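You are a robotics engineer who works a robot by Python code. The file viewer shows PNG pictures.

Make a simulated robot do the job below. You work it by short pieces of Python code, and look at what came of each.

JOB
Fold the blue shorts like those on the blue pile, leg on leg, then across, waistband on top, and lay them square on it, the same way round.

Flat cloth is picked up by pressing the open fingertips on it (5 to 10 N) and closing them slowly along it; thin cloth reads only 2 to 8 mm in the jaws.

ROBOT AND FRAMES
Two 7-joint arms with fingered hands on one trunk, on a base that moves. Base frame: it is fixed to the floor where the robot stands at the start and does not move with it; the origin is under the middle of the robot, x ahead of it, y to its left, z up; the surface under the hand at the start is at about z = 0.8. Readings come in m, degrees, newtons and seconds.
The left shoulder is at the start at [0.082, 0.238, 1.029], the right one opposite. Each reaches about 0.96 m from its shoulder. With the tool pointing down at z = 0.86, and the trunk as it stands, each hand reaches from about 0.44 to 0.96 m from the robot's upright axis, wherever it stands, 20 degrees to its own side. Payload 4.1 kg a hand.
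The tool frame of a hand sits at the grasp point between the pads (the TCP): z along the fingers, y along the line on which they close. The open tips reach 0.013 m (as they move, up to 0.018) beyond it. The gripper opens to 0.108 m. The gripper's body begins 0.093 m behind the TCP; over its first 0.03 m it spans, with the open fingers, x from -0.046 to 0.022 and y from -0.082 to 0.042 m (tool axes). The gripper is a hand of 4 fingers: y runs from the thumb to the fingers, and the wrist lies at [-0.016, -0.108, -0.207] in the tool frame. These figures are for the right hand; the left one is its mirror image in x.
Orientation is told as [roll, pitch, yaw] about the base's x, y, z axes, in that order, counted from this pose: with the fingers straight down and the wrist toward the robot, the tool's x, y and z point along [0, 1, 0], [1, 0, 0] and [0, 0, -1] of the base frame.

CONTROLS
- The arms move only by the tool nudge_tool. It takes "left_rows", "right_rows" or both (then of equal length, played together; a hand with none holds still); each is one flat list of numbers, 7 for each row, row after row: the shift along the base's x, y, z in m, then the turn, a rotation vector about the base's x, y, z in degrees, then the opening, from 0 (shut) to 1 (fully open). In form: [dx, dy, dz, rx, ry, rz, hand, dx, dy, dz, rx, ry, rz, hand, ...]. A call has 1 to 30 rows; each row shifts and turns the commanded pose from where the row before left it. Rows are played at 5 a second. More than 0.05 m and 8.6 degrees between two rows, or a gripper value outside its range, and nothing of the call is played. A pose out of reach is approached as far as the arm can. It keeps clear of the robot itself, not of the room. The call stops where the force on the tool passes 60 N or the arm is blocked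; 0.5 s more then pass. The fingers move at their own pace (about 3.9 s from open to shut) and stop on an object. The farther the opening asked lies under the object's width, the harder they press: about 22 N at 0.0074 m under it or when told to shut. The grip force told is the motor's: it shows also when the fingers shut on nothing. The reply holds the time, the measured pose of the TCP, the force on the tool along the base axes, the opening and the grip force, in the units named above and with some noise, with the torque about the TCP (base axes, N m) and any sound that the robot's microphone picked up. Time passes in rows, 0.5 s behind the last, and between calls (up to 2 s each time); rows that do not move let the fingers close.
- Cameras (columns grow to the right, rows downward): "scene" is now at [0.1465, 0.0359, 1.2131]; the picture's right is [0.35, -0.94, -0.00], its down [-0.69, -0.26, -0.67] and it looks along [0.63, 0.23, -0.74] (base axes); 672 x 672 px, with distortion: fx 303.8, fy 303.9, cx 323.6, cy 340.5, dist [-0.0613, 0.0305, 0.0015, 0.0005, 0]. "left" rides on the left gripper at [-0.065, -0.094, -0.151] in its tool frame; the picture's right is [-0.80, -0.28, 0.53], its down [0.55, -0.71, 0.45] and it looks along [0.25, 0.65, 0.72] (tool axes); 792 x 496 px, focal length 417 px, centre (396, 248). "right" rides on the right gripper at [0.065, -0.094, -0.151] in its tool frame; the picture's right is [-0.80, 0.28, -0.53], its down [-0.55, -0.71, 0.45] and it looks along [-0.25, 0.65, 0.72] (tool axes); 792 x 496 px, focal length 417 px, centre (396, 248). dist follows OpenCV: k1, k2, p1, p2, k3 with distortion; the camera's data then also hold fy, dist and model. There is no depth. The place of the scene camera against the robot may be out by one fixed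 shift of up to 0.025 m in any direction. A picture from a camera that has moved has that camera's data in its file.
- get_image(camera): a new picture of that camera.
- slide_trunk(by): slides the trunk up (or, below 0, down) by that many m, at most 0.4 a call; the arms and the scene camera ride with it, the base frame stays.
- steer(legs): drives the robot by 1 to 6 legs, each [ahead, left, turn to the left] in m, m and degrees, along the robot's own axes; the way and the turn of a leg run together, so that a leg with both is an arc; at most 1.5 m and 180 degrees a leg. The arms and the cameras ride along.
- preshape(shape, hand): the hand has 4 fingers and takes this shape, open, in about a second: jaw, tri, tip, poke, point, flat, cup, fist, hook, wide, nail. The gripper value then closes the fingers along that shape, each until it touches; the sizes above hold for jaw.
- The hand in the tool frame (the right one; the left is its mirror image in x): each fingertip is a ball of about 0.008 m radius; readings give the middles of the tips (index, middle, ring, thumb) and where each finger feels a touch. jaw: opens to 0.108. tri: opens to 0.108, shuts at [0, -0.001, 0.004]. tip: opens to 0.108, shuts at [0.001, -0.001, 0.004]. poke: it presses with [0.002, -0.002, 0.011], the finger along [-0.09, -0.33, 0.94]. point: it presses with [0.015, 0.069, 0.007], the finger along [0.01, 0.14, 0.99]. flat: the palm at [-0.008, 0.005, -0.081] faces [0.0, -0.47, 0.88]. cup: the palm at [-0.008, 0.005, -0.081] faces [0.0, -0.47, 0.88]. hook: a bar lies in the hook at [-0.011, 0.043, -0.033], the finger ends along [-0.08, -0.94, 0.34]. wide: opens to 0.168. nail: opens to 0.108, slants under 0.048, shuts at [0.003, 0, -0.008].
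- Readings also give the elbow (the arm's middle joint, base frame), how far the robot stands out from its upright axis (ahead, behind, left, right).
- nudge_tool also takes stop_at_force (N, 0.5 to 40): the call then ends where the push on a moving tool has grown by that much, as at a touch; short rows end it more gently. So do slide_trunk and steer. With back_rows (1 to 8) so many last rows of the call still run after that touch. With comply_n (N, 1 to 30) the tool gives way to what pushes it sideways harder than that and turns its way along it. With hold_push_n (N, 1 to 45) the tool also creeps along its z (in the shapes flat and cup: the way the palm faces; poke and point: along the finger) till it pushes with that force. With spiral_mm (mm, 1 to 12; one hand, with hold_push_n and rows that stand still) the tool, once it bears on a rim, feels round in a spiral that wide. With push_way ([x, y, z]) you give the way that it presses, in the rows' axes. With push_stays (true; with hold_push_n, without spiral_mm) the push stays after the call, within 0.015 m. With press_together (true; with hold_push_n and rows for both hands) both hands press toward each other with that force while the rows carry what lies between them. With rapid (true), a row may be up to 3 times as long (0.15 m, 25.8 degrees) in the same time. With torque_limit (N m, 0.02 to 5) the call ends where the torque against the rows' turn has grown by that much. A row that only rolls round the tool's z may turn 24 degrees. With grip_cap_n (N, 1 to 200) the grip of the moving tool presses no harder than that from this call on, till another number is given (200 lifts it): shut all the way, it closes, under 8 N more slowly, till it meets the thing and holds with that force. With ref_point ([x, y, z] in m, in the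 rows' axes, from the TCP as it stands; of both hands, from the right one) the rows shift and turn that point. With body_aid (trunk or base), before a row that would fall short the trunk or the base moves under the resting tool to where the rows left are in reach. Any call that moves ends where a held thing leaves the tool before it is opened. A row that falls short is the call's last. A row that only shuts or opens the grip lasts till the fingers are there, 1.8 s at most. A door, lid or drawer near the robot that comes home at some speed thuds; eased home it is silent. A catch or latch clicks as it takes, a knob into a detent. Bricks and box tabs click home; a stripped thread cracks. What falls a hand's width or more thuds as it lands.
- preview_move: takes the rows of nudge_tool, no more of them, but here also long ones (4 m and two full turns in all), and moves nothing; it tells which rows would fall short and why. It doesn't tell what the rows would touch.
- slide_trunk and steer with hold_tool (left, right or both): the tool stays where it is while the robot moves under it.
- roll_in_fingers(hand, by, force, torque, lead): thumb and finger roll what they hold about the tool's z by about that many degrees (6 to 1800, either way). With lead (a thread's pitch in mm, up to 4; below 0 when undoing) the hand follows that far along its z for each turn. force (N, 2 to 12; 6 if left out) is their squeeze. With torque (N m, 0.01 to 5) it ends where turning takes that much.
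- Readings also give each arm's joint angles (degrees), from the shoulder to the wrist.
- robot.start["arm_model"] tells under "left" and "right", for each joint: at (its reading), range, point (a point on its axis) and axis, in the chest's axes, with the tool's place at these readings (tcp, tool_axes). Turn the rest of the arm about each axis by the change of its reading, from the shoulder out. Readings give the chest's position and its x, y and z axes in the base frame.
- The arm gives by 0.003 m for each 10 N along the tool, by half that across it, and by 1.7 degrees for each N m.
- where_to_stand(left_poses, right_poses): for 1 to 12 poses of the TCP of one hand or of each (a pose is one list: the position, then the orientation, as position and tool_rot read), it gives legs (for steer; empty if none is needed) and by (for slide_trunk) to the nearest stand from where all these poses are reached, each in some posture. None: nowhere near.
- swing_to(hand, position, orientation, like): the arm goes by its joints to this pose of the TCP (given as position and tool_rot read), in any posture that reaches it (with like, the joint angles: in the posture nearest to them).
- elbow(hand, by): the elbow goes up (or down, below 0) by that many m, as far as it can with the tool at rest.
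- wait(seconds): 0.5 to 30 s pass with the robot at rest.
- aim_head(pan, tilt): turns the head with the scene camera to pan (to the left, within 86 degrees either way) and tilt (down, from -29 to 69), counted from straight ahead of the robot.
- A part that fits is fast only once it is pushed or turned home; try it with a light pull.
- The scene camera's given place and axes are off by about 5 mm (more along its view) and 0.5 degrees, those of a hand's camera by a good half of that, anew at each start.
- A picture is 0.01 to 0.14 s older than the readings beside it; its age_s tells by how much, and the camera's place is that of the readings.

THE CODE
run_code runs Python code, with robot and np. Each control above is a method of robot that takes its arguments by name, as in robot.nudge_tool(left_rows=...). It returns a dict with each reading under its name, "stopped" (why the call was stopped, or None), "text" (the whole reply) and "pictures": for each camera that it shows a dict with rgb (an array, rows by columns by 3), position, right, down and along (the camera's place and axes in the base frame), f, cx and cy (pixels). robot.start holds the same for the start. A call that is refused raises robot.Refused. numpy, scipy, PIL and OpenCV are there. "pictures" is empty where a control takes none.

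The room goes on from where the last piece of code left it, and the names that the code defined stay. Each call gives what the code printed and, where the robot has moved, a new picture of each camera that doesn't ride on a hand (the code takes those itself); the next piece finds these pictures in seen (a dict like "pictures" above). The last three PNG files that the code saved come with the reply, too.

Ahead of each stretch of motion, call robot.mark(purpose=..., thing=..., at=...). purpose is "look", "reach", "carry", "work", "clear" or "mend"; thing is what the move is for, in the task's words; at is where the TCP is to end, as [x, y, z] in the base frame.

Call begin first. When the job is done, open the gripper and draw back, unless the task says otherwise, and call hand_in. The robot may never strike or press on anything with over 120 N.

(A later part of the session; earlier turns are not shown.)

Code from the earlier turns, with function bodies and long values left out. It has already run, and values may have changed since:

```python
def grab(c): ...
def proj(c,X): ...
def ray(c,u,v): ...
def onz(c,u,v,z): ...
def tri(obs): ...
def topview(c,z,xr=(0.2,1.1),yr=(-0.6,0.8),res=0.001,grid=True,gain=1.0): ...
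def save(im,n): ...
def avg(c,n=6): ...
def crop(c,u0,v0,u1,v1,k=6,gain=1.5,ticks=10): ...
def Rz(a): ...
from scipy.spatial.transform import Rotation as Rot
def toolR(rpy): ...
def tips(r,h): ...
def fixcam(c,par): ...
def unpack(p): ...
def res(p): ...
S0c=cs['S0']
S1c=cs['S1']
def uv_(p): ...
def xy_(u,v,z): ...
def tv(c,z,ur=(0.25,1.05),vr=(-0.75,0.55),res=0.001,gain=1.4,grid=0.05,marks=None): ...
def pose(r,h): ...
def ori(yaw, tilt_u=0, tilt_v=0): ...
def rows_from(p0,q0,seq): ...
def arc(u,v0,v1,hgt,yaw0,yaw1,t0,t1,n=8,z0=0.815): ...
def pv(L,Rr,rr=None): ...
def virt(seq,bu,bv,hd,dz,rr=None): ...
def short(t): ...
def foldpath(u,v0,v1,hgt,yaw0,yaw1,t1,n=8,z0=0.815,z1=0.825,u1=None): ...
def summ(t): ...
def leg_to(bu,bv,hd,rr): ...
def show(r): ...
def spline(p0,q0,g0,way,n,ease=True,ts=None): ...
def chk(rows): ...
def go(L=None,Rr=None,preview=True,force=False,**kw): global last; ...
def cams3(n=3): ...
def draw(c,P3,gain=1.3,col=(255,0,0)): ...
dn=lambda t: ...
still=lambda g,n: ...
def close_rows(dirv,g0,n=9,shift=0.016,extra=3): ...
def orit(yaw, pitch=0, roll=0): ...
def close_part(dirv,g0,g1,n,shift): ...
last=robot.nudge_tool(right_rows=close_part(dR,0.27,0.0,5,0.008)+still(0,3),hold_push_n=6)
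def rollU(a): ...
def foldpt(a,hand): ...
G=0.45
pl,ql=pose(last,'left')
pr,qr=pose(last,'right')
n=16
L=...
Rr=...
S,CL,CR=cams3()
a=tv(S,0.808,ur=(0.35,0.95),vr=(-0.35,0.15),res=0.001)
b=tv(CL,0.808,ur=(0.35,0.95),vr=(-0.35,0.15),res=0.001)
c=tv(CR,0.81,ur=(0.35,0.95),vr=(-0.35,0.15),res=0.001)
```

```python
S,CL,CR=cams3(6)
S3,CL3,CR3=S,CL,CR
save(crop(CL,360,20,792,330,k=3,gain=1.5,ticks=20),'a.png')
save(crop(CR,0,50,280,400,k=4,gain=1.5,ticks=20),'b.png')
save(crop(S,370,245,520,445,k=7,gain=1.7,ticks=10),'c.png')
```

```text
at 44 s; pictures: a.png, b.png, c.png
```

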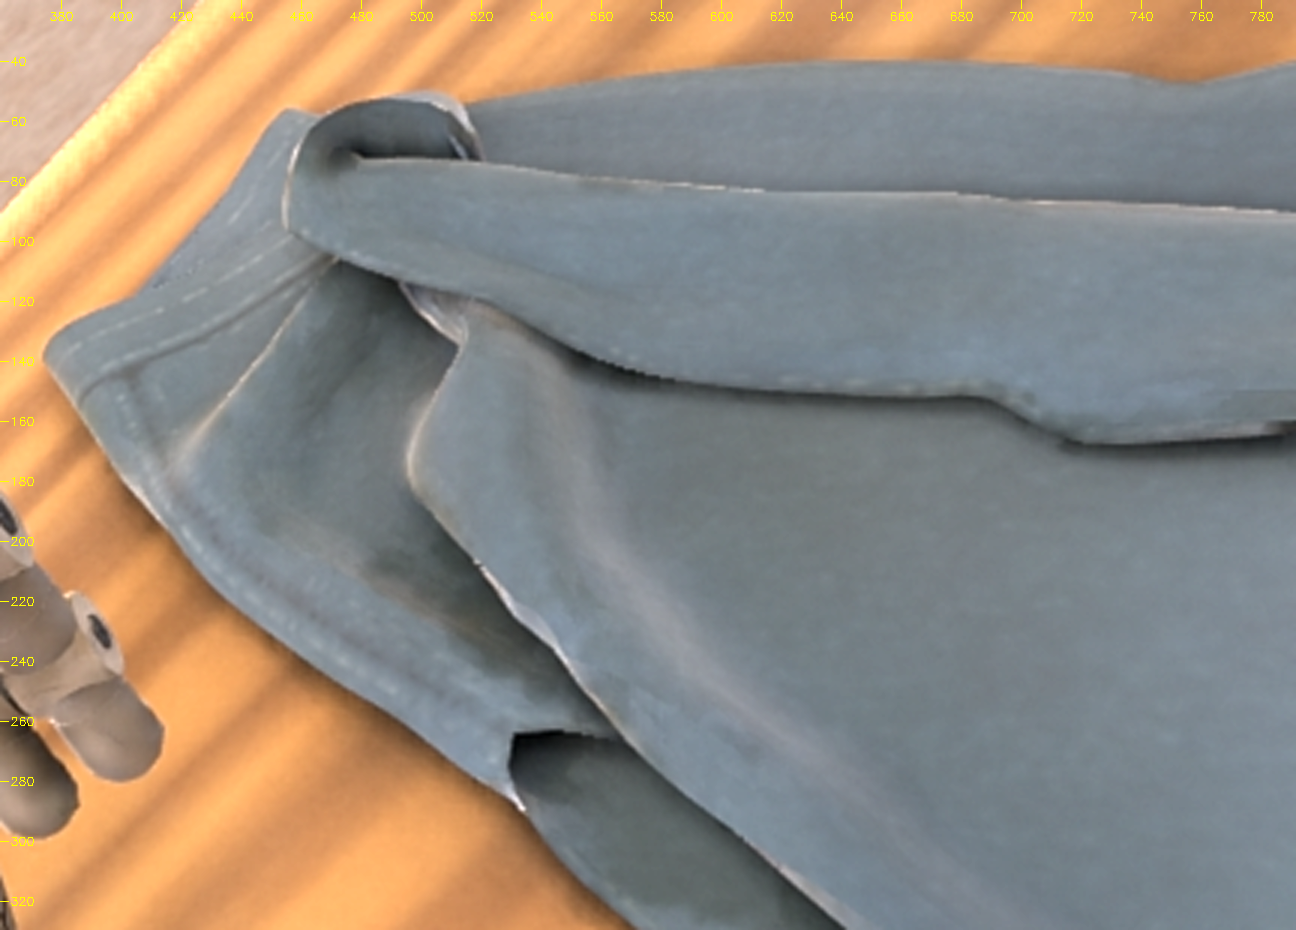

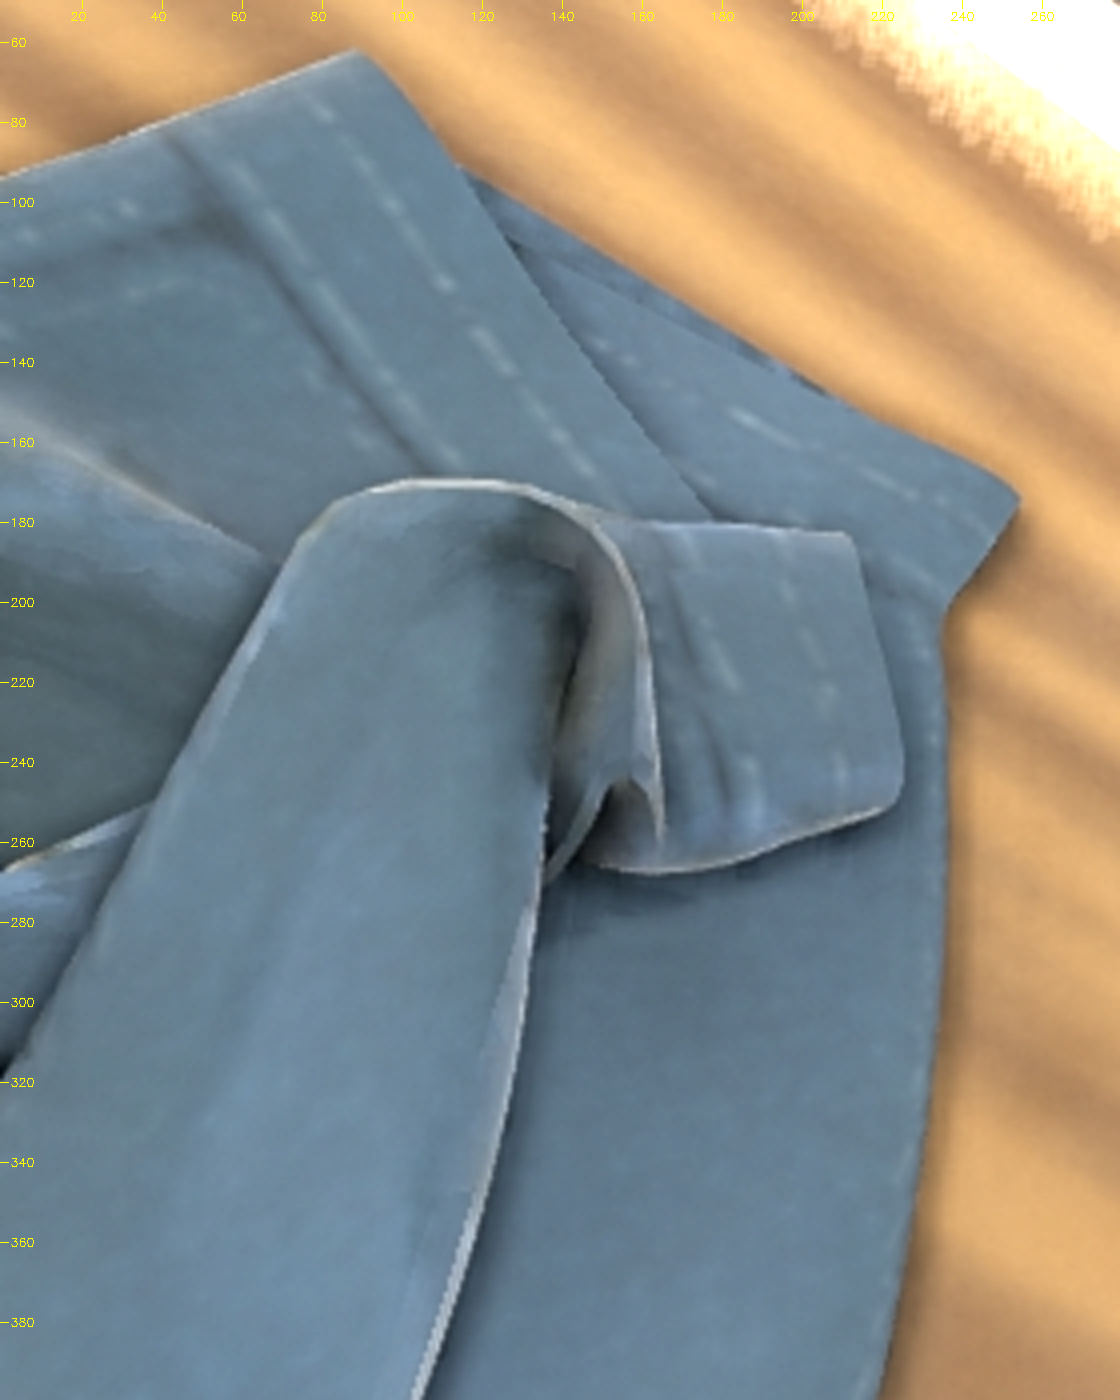

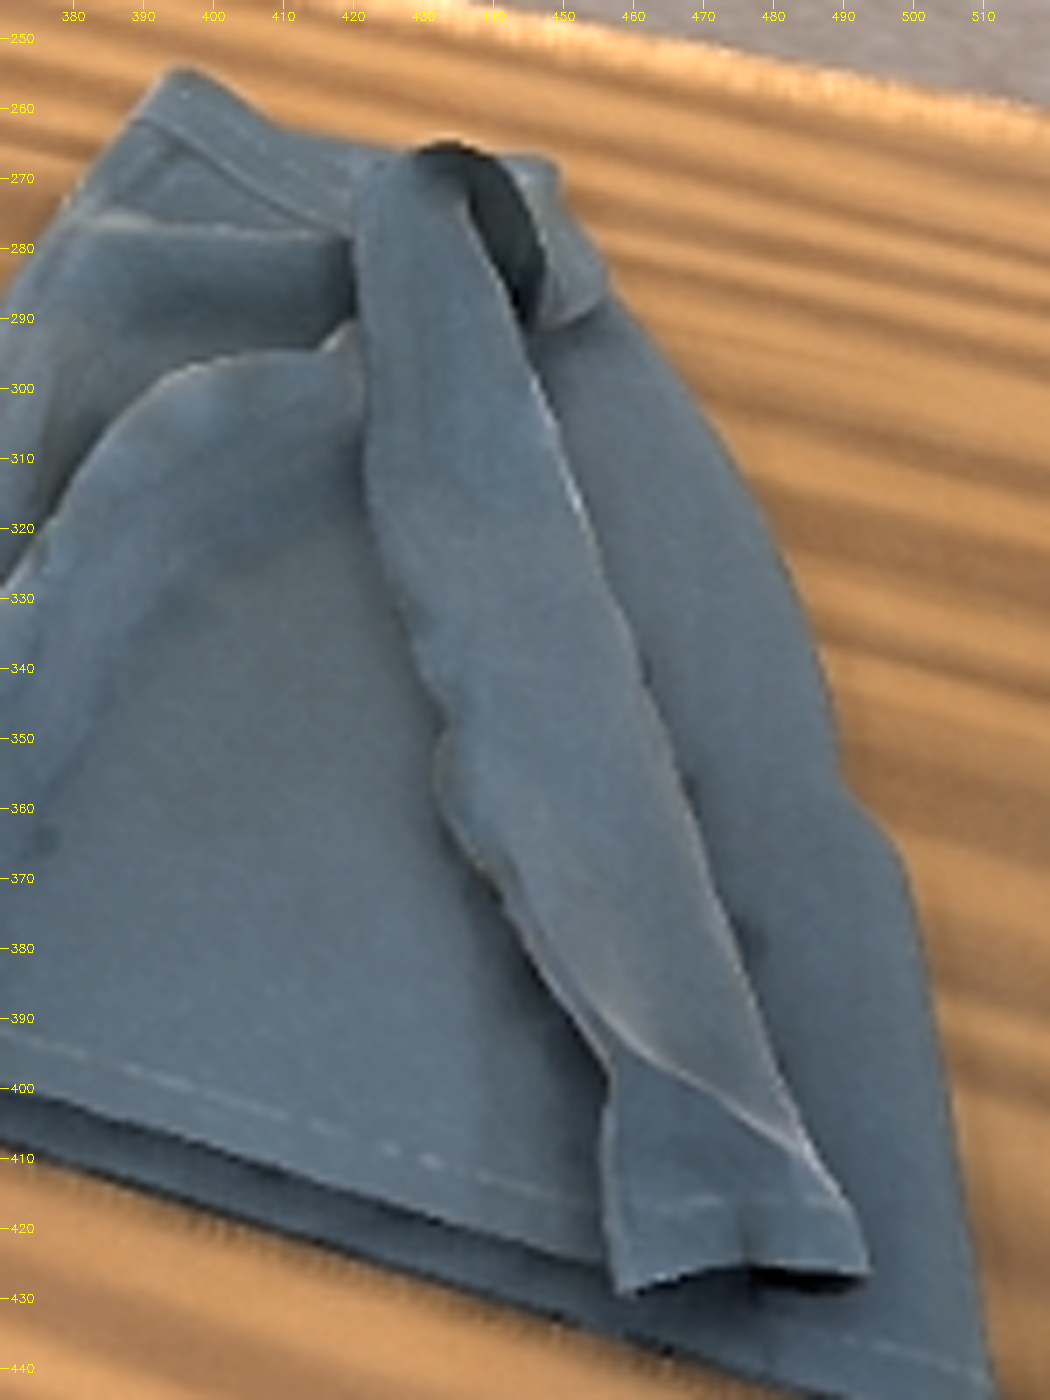

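```python
def T(*o):
    X,e=tri(o); return uv_(X).round(4),[tuple(x) for x in e]
print('waist centre',T((CL,375,137),(CR,88,62),(S,395,254.5)))
print('back junc',T((CL,403,145),(CR,54,104),(S,393,266)))
print('bottom waist corner',T((CL,455,56),(CR,254,174),(S,448,267)))
print('notch',T((CL,690,153),(S,433,348)))
print('crotch',T((CL,531,265),(S,365,321.5)))
print('hump dimple',T((CL,479,72),(CR,142,193),(S,436,272)))
def curve_match(cA,pA,cB,polyB):
    # height at which the ray of pA falls on the polyline in B
    polyB=np.array(polyB,float); best=None
    for z in np.arange(0.80,0.89,0.0005):
        X=onz(cA,*pA,z); uv=proj(cB,X)[0]
        a=polyB[:-1]; b=polyB[1:]; t=np.clip(((uv-a)*(b-a)).sum(1)/((b-a)**2).sum(1),0,1)
        d=np.linalg.norm(a+t[:,None]*(b-a)-uv,axis=1).min()
        if best is None or d<best[0]: best=(d,X)
    return uv_(best[1]).round(4),round(best[0],1)
seamS=[(428,266),(423,269),(420.5,277),(421,290),(421.5,303),(422,315),(426,330),(430,341),(433,348),(431,354),(433,362),(441,372),(448,386),(457,398),(456,410),(457.5,429)]
for p in [(456,92),(470,105),(500,115),(540,132),(580,146),(640,150),(690,153),(720,167),(780,163)]: print('seam',p,curve_match(CL,p,S,seamS))
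seamL=[(515,53),(495,51),(475,54),(461,65),(456,80),(456,95),(470,105),(500,115),(540,132),(580,146),(640,150)]
for p in [(5,315),(40,248),(70,191),(85,175),(110,170),(135,173),(150,183),(160,205)]: print('seamR',p,curve_match(CR,p,CL,seamL))
foldS=[(436,272),(443,291),(451,313),(462,343),(472,378),(483,406),(493,427)]
for p in [(480,72),(540,77),(600,82),(680,85),(780,90)]: print('fold',p,curve_match(CL,p,S,foldS))
for z in (0.808,0.815,0.822,0.83):
    print(z,'corner',uv_(onz(CR,211,183,z)).round(3),'bandseam',uv_(onz(CR,164,180,z)).round(3),'fold',uv_(onz(CR,225,245,z)).round(3),uv_(onz(CR,160,267,z)).round(3),'hem corner',uv_(onz(S,457.5,429,z)).round(3),uv_(onz(S,493,427,z)).round(3))
```

```text
waist centre (array([0.8761, 0.0195, 0.8244]), [(np.float64(-2.0), np.float64(-1.6)), (np.float64(1.2), np.float64(6.2)), (np.float64(-0.8), np.float64(-0.4))])
back junc (array([0.8287, 0.0095, 0.8193]), [(np.float64(-3.4), np.float64(1.3)), (np.float64(-0.7), np.float64(5.5)), (np.float64(1.0), np.float64(-0.6))])
bottom waist corner (array([ 0.8909, -0.1237,  0.8093]), [(np.float64(-2.0), np.float64(0.1)), (np.float64(-1.5), np.float64(0.8)), (np.float64(0.9), np.float64(0.3))])
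notch (array([ 0.5771, -0.1177,  0.8133]), [(np.float64(0.0), np.float64(-0.9)), (np.float64(-0.3), np.float64(0.2))])
crotch (array([0.6013, 0.0216, 0.8155]), [(np.float64(-0.1), np.float64(0.8)), (np.float64(0.3), np.float64(-0.1))])
hump dimple (array([ 0.7817, -0.0903,  0.8533]), [(np.float64(-5.5), np.float64(-1.2)), (np.float64(0.8), np.float64(10.3)), (np.float64(-0.4), np.float64(-0.4))])
seam (456, 92) (array([ 0.7768, -0.0619,  0.8545]), np.float64(0.0))
seam (470, 105) (array([ 0.7607, -0.0615,  0.843 ]), np.float64(0.0))
seam (500, 115) (array([ 0.7263, -0.0689,  0.8365]), np.float64(0.0))
seam (540, 132) (array([ 0.6908, -0.0794,  0.8185]), np.float64(0.0))
seam (580, 146) (array([ 0.6609, -0.0926,  0.8   ]), np.float64(0.1))
seam (640, 150) (array([ 0.6106, -0.107 ,  0.808 ]), np.float64(0.0))
seam (690, 153) (array([ 0.5774, -0.1181,  0.8115]), np.float64(0.1))
seam (720, 167) (array([ 0.5586, -0.1227,  0.801 ]), np.float64(0.0))
seam (780, 163) (array([ 0.5214, -0.1198,  0.8345]), np.float64(0.0))
seamR (5, 315) (array([ 0.6924, -0.0757,  0.826 ]), np.float64(0.2))
seamR (40, 248) (array([ 0.7286, -0.0661,  0.841 ]), np.float64(0.1))
seamR (70, 191) (array([ 0.7619, -0.0576,  0.8555]), np.float64(0.1))
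seamR (85, 175) (array([ 0.7665, -0.0634,  0.8735]), np.float64(1.1))
seamR (110, 170) (array([ 0.7828, -0.0665,  0.8655]), np.float64(5.0))
seamR (135, 173) (array([ 0.7981, -0.0729,  0.8535]), np.float64(4.1))
seamR (150, 183) (array([ 0.8117, -0.0766,  0.831 ]), np.float64(0.0))
seamR (160, 205) (array([ 0.7805, -0.1017,  0.865 ]), np.float64(0.0))
fold (480, 72) (array([ 0.78  , -0.0951,  0.8475]), np.float64(0.0))
fold (540, 77) (array([ 0.7258, -0.1205,  0.834 ]), np.float64(0.0))
fold (600, 82) (array([ 0.6788, -0.1428,  0.822 ]), np.float64(0.0))
fold (680, 85) (array([ 0.6203, -0.1635,  0.819 ]), np.float64(0.0))
fold (780, 90) (array([ 0.5601, -0.1793,  0.8205]), np.float64(0.0))
0.808 corner [ 0.858 -0.102  0.808] bandseam [ 0.835 -0.074  0.808] fold [ 0.814 -0.143  0.808] [ 0.77  -0.117  0.808] hem corner [ 0.423 -0.176  0.808] [ 0.446 -0.228  0.808]
0.815 corner [ 0.853 -0.104  0.815] bandseam [ 0.831 -0.077  0.815] fold [ 0.81  -0.144  0.815] [ 0.767 -0.118  0.815] hem corner [ 0.418 -0.174  0.815] [ 0.441 -0.225  0.815]
0.822 corner [ 0.848 -0.105  0.822] bandseam [ 0.826 -0.079  0.822] fold [ 0.805 -0.144  0.822] [ 0.763 -0.119  0.822] hem corner [ 0.414 -0.172  0.822] [ 0.436 -0.222  0.822]
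0.83 corner [ 0.842 -0.107  0.83 ] bandseam [ 0.821 -0.081  0.83 ] fold [ 0.801 -0.145  0.83 ] [ 0.76  -0.121  0.83 ] hem corner [ 0.408 -0.17   0.83 ] [ 0.43  -0.219  0.83 ]
at 44 s; pictures: none, as the robot has not moved
```

```python
AM=robot.start['arm_model']
def fk(h,q):
    m=AM[h]; R=np.eye(3); t=np.zeros(3); pts=[]
    for i in range(7):
        p=np.array(m['point'][i]); a=np.array(m['axis'][i]); a=a/np.linalg.norm(a)
        pts.append(R@p+t)
        Ri=Rot.from_rotvec(a*np.radians(q[i]-m['at'][i])).as_matrix()
        t=R@(p-Ri@p)+t; R=R@Ri
    return np.array(pts),R@np.array(m['tcp'])+t,R@np.array(m['tool_axes']).T
def links(r,h):
    pts,tcp,_=fk(h,r[h+'_joint angles']); C=np.array(r['chest axes']).T
    return uv_(np.vstack([pts,tcp])@C.T+np.array(r['chest position']))
print(links(last,'left').round(3))
pl,ql=pose(last,'left'); pr,qr=pose(last,'right')
for yaw,pit in [(-75,20),(-60,20),(-90,20)]:
    q=orit(yaw,pit)
    L=spline(pl,ql,0.45,[(xy_(0.70,0.02,0.90),orit(yaw*0.85,pit*0.8),0.05),(xy_(0.742,-0.02,0.84),q,0),(xy_(0.742,-0.08,0.832),q,0),(xy_(0.735,-0.165,0.826),q,0)],20)
    L+=[(xy_(*p),q,0) for p in [(0.68,-0.185,0.824),(0.62,-0.2,0.824),(0.52,-0.215,0.824),(0.44,-0.222,0.824),(0.42,-0.21,0.85),(0.45,-0.1,0.95)]]
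    Rr=spline(pr,qr,0.45,[(xy_(0.80,-0.36,0.97),ori(0),0.45)],12); Rr+=[Rr[-1]]*(len(L)-len(Rr))
    print(yaw,summ(pv(L,Rr)),chk(rows_from(pl,ql,L[:20])))
```

```text
[[-0.029  0.057  1.026]
 [-0.048  0.125  1.046]
 [ 0.027  0.212  1.053]
 [ 0.226  0.393  1.077]
 [ 0.297  0.312  1.103]
 [ 0.438  0.142  1.179]
 [ 0.47   0.133  1.135]
 [ 0.538  0.097  0.972]]
-75 l[11,12,13,14,15,16,17,18,19,20,21] the arm is stretched 0.005 (20, np.float64(0.0309), np.float64(7.02))
-60 l[17,18,19,20,22,23,24,25,26] the arm would meet the robot's body 0.019 (20, np.float64(0.0309), np.float64(5.38))
-90 l[10,11,12,13,14,15,16,17,18,19,20,21,22] the arm is stretched 0.015 (20, np.float64(0.0309), np.float64(8.7))
at 44 s; pictures: scene
```

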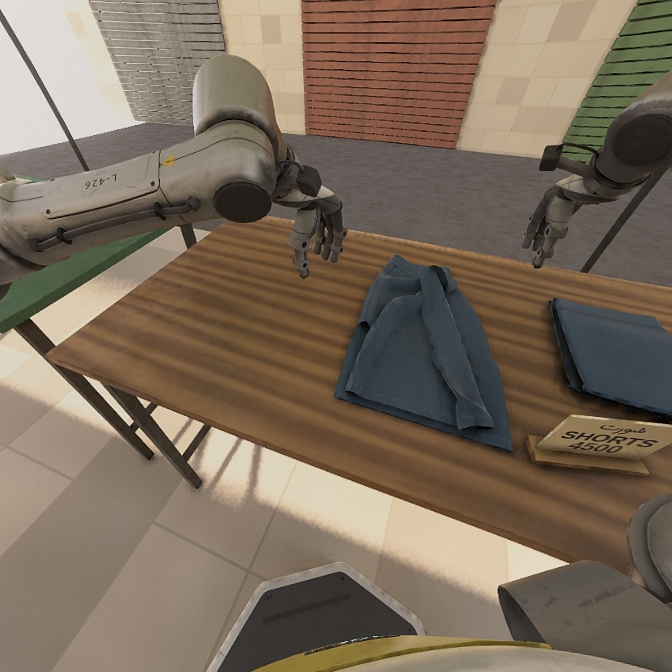

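```python
# sign from the left camera's earlier pictures and the scene views
print('sign topL',T((S0c,538,359.5),(S1c,362.5,322.3),(S3,573,415)))
def stage2(pitch_far=25,pitch_end=8):
    L=[];Rr=[]
    for u,dv,z,pit in [(0.618,0,0.88,0),(0.618,0,0.815,0),(0.63,0,0.95,0),(0.66,0,1.10,10),(0.74,-0.2,1.12,18),(0.83,-0.42,1.10,pitch_far),(0.78,-0.42,1.03,20),(0.68,-0.42,0.93,14),(0.575,-0.42,0.84,pitch_end),(0.575,-0.42,0.95,0)]:
        L.append((xy_(u,0.035+dv,z),orit(0,pit),0)); Rr.append((xy_(u,-0.205+dv,z),orit(0,pit),0))
    return L,Rr
def mendseq(yaw=-75,pit=20):
    q=orit(yaw,pit)
    L=[(xy_(0.70,0.02,0.90),orit(yaw*0.85,pit*0.8),0.05)]+[(xy_(*p),q,0) for p in [(0.742,-0.02,0.84),(0.742,-0.08,0.832),(0.735,-0.165,0.826),(0.68,-0.185,0.824),(0.62,-0.2,0.824),(0.52,-0.215,0.824),(0.44,-0.222,0.824),(0.42,-0.21,0.85),(0.45,-0.1,0.95)]]
    Rr=[(xy_(0.78,-0.40,0.97),ori(0),0.45)]*len(L)
    return L,Rr
def waistseq():
    Rr=[(xy_(*p),ori(0),0) for p in [(0.78,-0.17,0.9),(0.76,-0.17,0.815),(0.84,-0.05,0.92),(0.87,-0.11,0.83)]]
    return [(xy_(0.55,0.12,0.95),ori(0),0.4)]*4,Rr
for st_ in [(0,-0.2,0,0),(0,-0.2,-10,0),(0,-0.28,0,0),(0,-0.28,-8,0),(0,-0.33,0,0),(0,-0.25,5,0),(0,-0.25,-5,0.1)]:
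    print(st_)
    for nm,(L,Rr) in [('mend',mendseq()),('waist',waistseq()),('st2',stage2())]:
        print('   ',nm,summ(pv(virt(L,*st_),virt(Rr,*st_))))
```

```text
sign topL (array([ 0.4399, -0.2918,  0.8929]), [(np.float64(0.2), np.float64(-0.4)), (np.float64(0.8), np.float64(0.2)), (np.float64(-1.3), np.float64(-0.6))])
(0, -0.2, 0, 0)
    mend every row is in reach
    waist r[3,4] joint 4 at its end (1 is at the should 0.03
    st2 every row is in reach
(0, -0.2, -10, 0)
    mend every row is in reach
    waist r[3,4] the arm would meet the robot's body 0.093
    st2 r[6] joint 7 at its end (1 is at the should 0.011
(0, -0.28, 0, 0)
    mend every row is in reach
    waist r[3,4] the arm is stretched 0.085
    st2 every row is in reach
(0, -0.28, -8, 0)
    mend every row is in reach
    waist r[3,4] the arm would meet the robot's body 0.139
    st2 every row is in reach
(0, -0.33, 0, 0)
    mend every row is in reach
    waist r[3,4] the arm would meet the robot's body 0.124
    st2 every row is in reach
(0, -0.25, 5, 0)
    mend every row is in reach
    waist r[3,4] joint 5 at its end (1 is at the should 0.033
    st2 every row is in reach
(0, -0.25, -5, 0.1)
    mend every row is in reach
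    waist r[3,4] the arm is stretched 0.099
    st2 every row is in reach
at 44 s; pictures: scene
```

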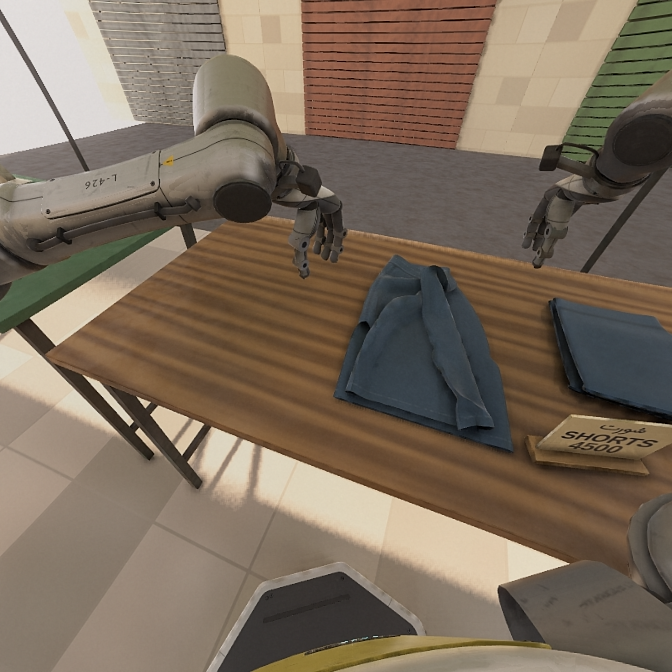

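```python
lg=leg_to(0.01,-0.22,0,last); print(lg)
robot.mark(purpose="mend",thing="blue shorts, folded-back edge of the top leg",at=[float(x) for x in xy_(0.742,-0.02,0.84)])
last=robot.steer(legs=[lg],hold_tool="both"); show(last)
S,CL,CR=cams3(4)
S4=S
save(tv(S,0.808,ur=(0.3,1.0),vr=(-0.75,0.2)),'a.png')
print(links(last,'left').round(3)); print(links(last,'right').round(3))
```

```text
[-0.017735753748214657, -0.10106435908886267, -33.400000000000006]
t 49.7 stopped None
left uvz [0.5338 0.1134 0.97  ] rot [-0.2, 0.0, 0.1] F [0.1, -0.5, 0.0] open 0.0482 grip 0.1 j [59.9, 97.1, -40.4, 137.8, 83.6, -66.2, 49.2]
right uvz [ 0.7198 -0.2241  0.9694] rot [-0.2, 0.4, 15.3] F [0.7, 1.1, -1.3] open 0.0476 grip 0.0 j [91.1, 37.8, -56.2, 78.7, -118.0, 89.1, -124.3]
base [ 0.0162 -0.2169  0.    ] 1.0 chest [0.0699, -0.2027, 1.0254]
[[ 0.081 -0.048  1.026]
 [ 0.099  0.022  1.036]
 [ 0.115  0.134  1.06 ]
 [ 0.181  0.387  1.124]
 [ 0.262  0.314  1.14 ]
 [ 0.429  0.155  1.179]
 [ 0.461  0.147  1.135]
 [ 0.53   0.112  0.972]]
[[ 0.086 -0.38   1.026]
 [ 0.109 -0.446  1.047]
 [ 0.217 -0.483  1.061]
 [ 0.478 -0.539  1.103]
 [ 0.553 -0.466  1.139]
 [ 0.609 -0.243  1.179]
 [ 0.642 -0.242  1.135]
 [ 0.716 -0.225  0.972]]
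at 50 s; pictures: scene, a.png
```

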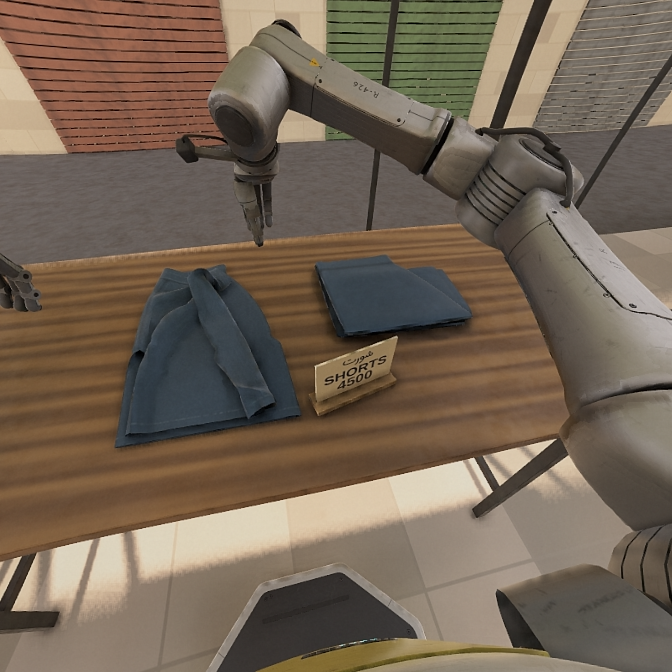

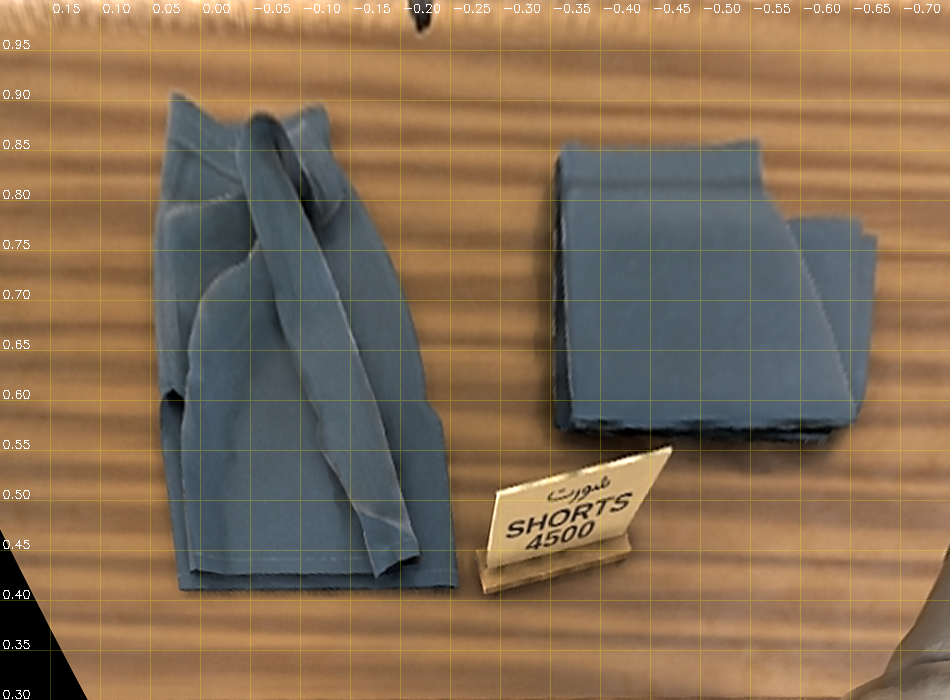

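```python
pl,ql=pose(last,'left'); pr,qr=pose(last,'right')
qm=orit(-75,20)
L=spline(pl,ql,0.45,[(xy_(0.69,0.03,0.90),orit(-60,16),0.05),(xy_(0.738,-0.025,0.842),qm,0)],14)
L+=spline(L[-1][0],qm,0,[(xy_(0.74,-0.08,0.831),qm,0),(xy_(0.735,-0.16,0.826),qm,0)],12,ease=False)
Rr=spline(pr,qr,0.45,[(xy_(0.66,-0.37,0.99),ori(0),0.45)],10); Rr+=[Rr[-1]]*(len(L)-len(Rr))
go(L,Rr)
def look(ur=(0.35,0.95),vr=(-0.35,0.15),z=0.808,box=(90,240,330,460)):
    global S,CL,CR
    S,CL,CR=cams3()
    save(np.vstack([draw(CL,[]),draw(CR,[])]),'a.png')
    save(np.hstack([tv(c,z,ur=ur,vr=vr) for c in (S,CL,CR)]),'b.png')
    save(crop(S,*box,k=4,gain=1.6,ticks=20),'c.png')
look()
```

```text
{'left_rows': (26, np.float64(0.0253), np.float64(6.53)), 'right_rows': (26, np.float64(0.0201), np.float64(0.14))}
preview: every row is in reach
t 56.0 stopped None
left uvz [ 0.7349 -0.1623  0.8257] rot [-0.1, -20.1, -60.6] F [-2.6, 1.1, -0.3] open 0.0 grip 22.1 j [63.0, 42.7, -47.2, 88.8, 100.0, -52.2, -30.7]
right uvz [ 0.6609 -0.3734  0.9894] rot [0.0, 0.0, 14.3] F [1.0, -0.2, -0.8] open 0.0476 grip 0.1 j [84.8, 60.4, -51.7, 98.3, -109.9, 89.8, -125.8]
base [ 0.0162 -0.2169  0.    ] 1.0 chest [0.0712, -0.2043, 1.0249]
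  > left joints allow a turn about the tool's z of: [80.0, -190.0]
  > right joints allow a turn about the tool's z of: [160.0, -30.0]
at 56 s; pictures: scene, a.png, b.png, c.png
```

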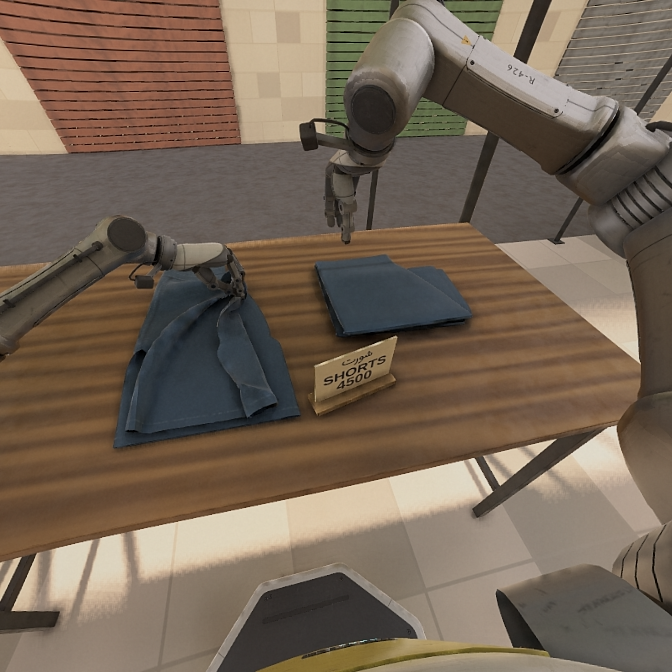

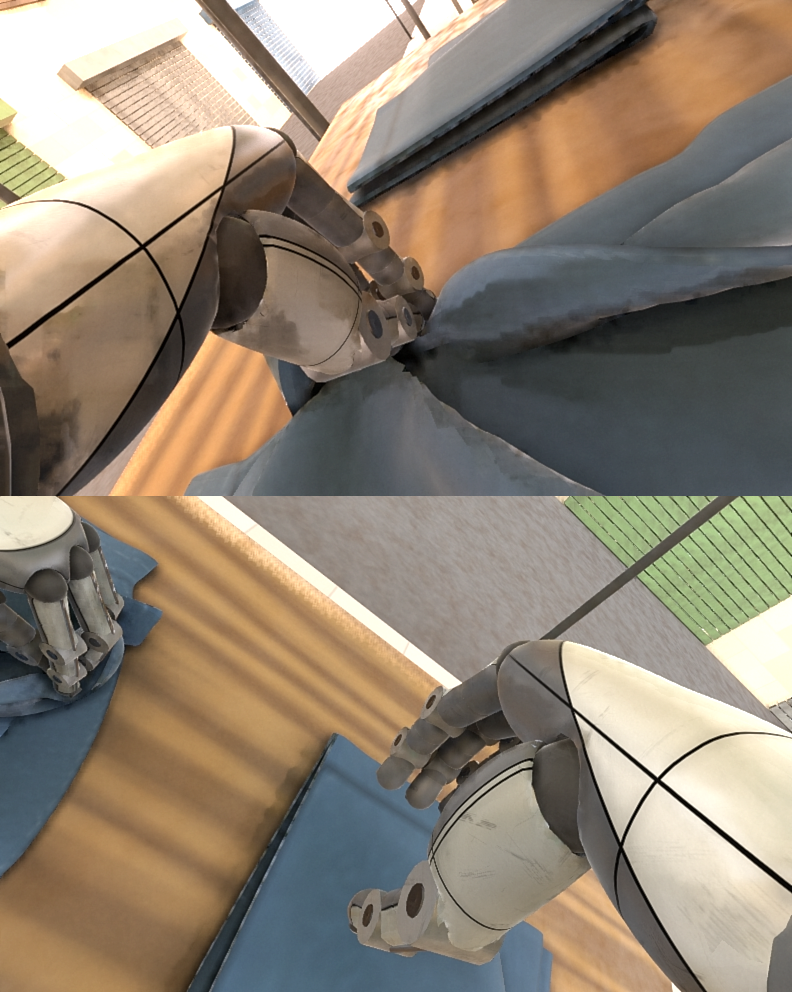

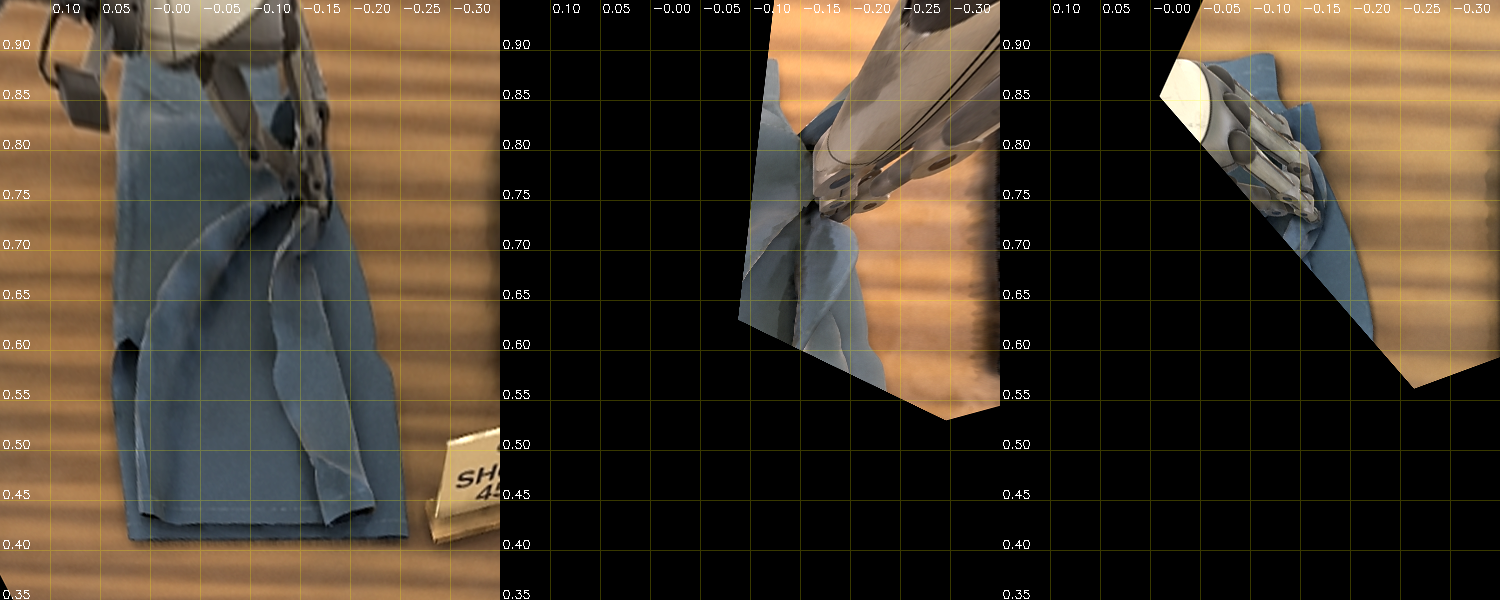

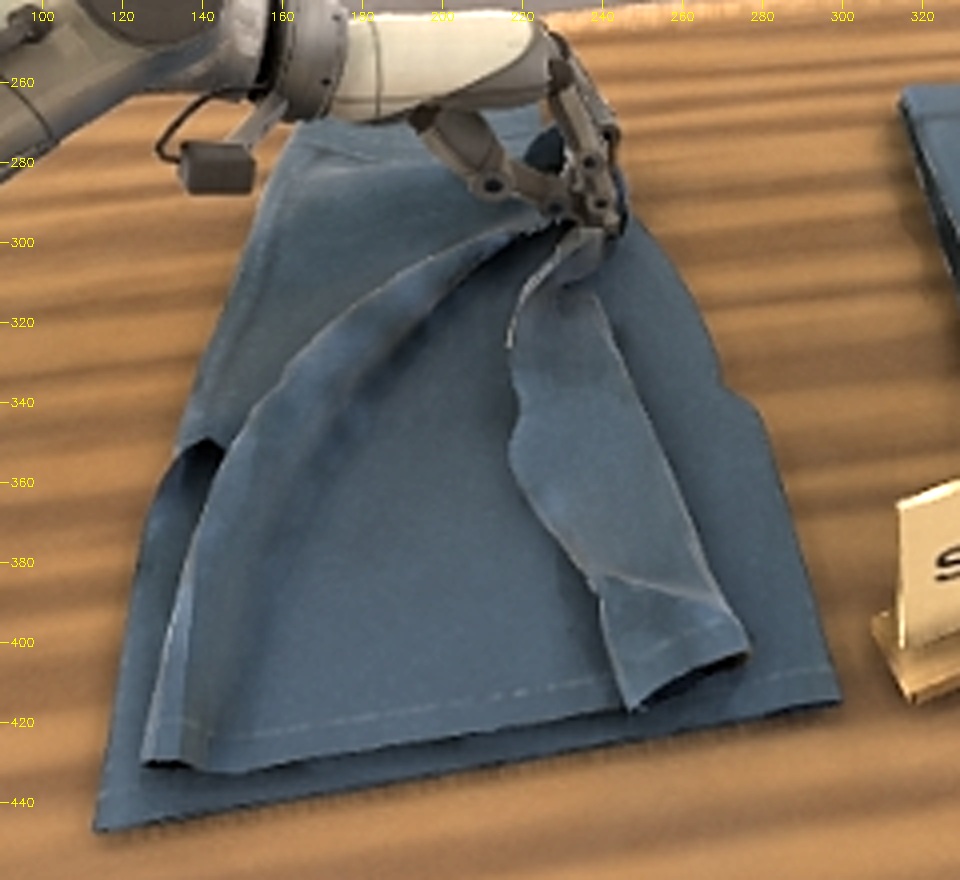

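```python
S,CL,CR=cams3(6)
save(crop(CR,0,40,200,300,k=5,gain=1.6,ticks=20),'a.png')
save(crop(CL,360,120,792,440,k=3,gain=2.0,ticks=20),'b.png')
save(crop(S,190,250,280,350,k=10,gain=2.0,ticks=10),'c.png')
```

```text
at 56 s; pictures: a.png, b.png, c.png
```

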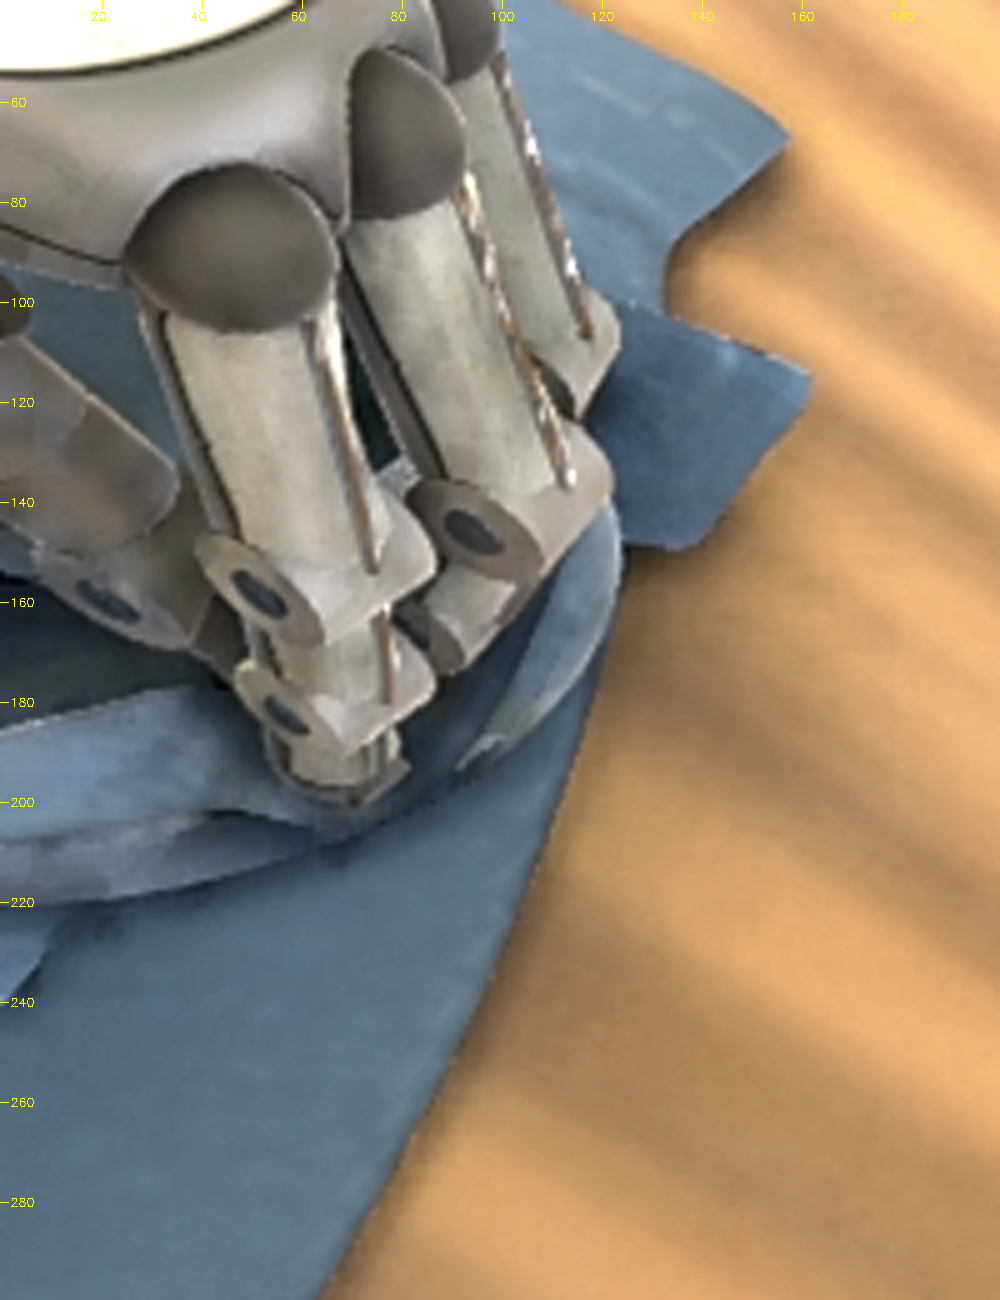

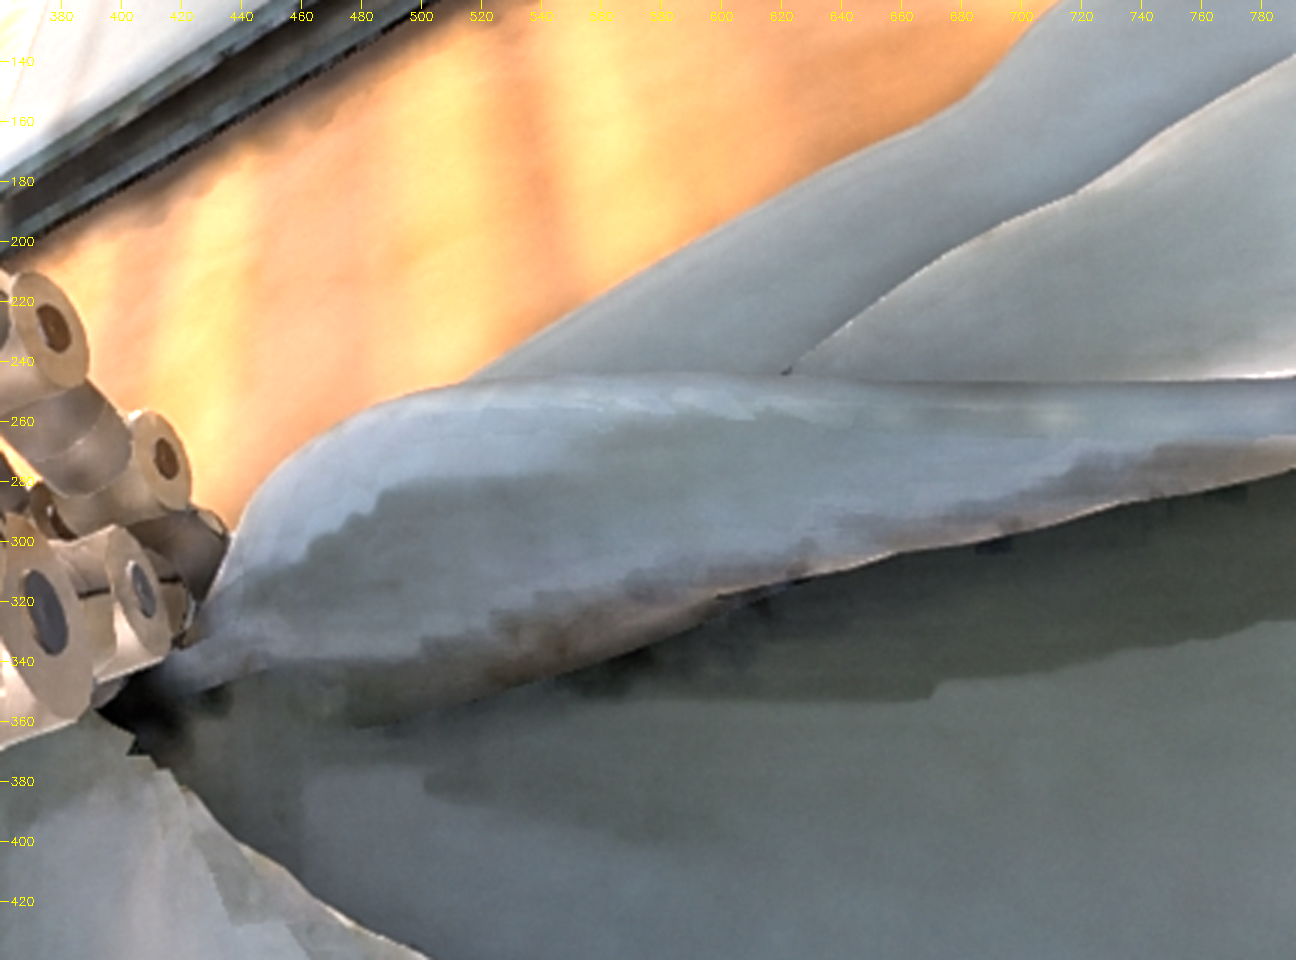

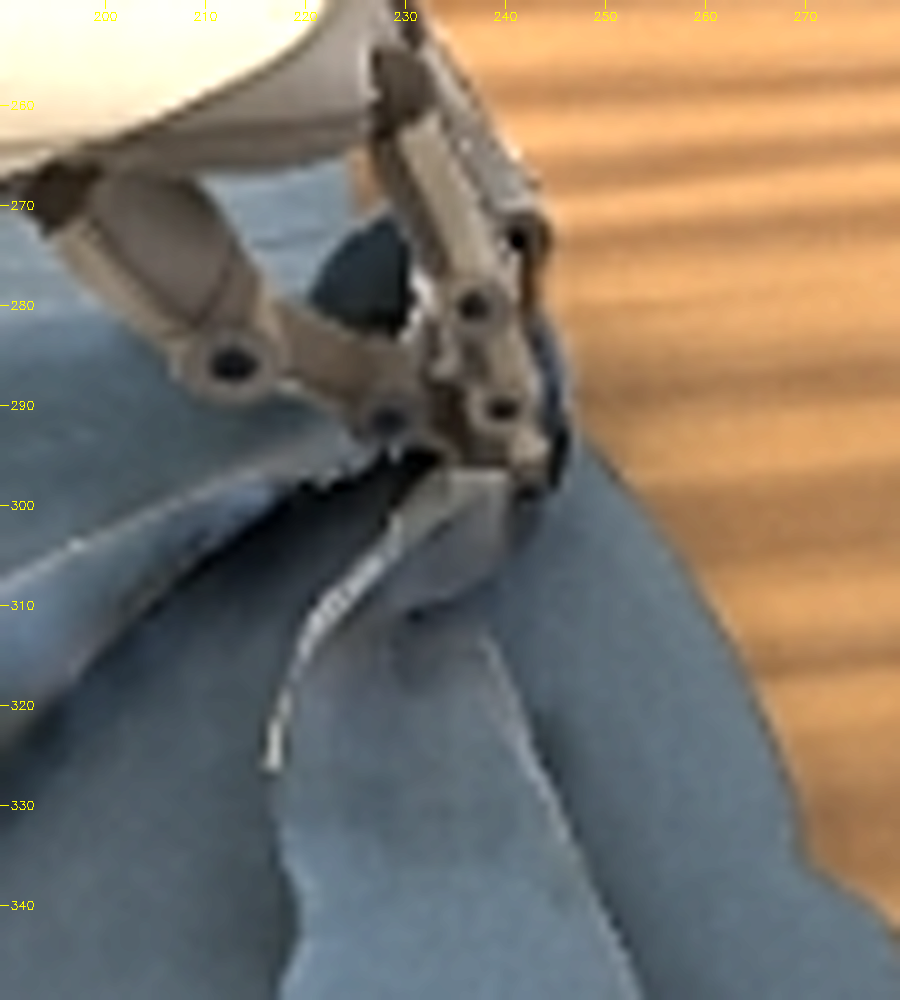

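```python
pl,ql=pose(last,'left')
L=spline(pl,ql,0,[(xy_(0.68,-0.170,0.825),qm,0),(xy_(0.62,-0.182,0.824),qm,0),(xy_(0.58,-0.191,0.824),qm,0)],12)
go(L,None)
look()
```

```text
{'left_rows': (12, np.float64(0.0167), np.float64(0.04))}
preview: every row is in reach
t 58.9 stopped None
left uvz [ 0.5797 -0.191   0.8251] rot [-0.1, -20.1, -60.6] F [-0.4, 0.2, -0.6] open 0.0 grip 22.2 j [55.0, 52.9, -52.4, 124.0, 77.1, -43.3, 0.7]
right uvz [ 0.6609 -0.3732  0.9894] rot [-0.1, 0.0, 14.3] F [0.9, -0.3, -0.8] open 0.0476 grip 0.0 j [84.9, 60.3, -51.7, 98.1, -109.8, 89.8, -125.9]
base [ 0.0162 -0.2169  0.    ] 1.0 chest [0.0706, -0.2042, 1.0245]
  > left joints allow a turn about the tool's z of: [190.0, -140.0]
at 64 s; pictures: scene, a.png, b.png, c.png
```

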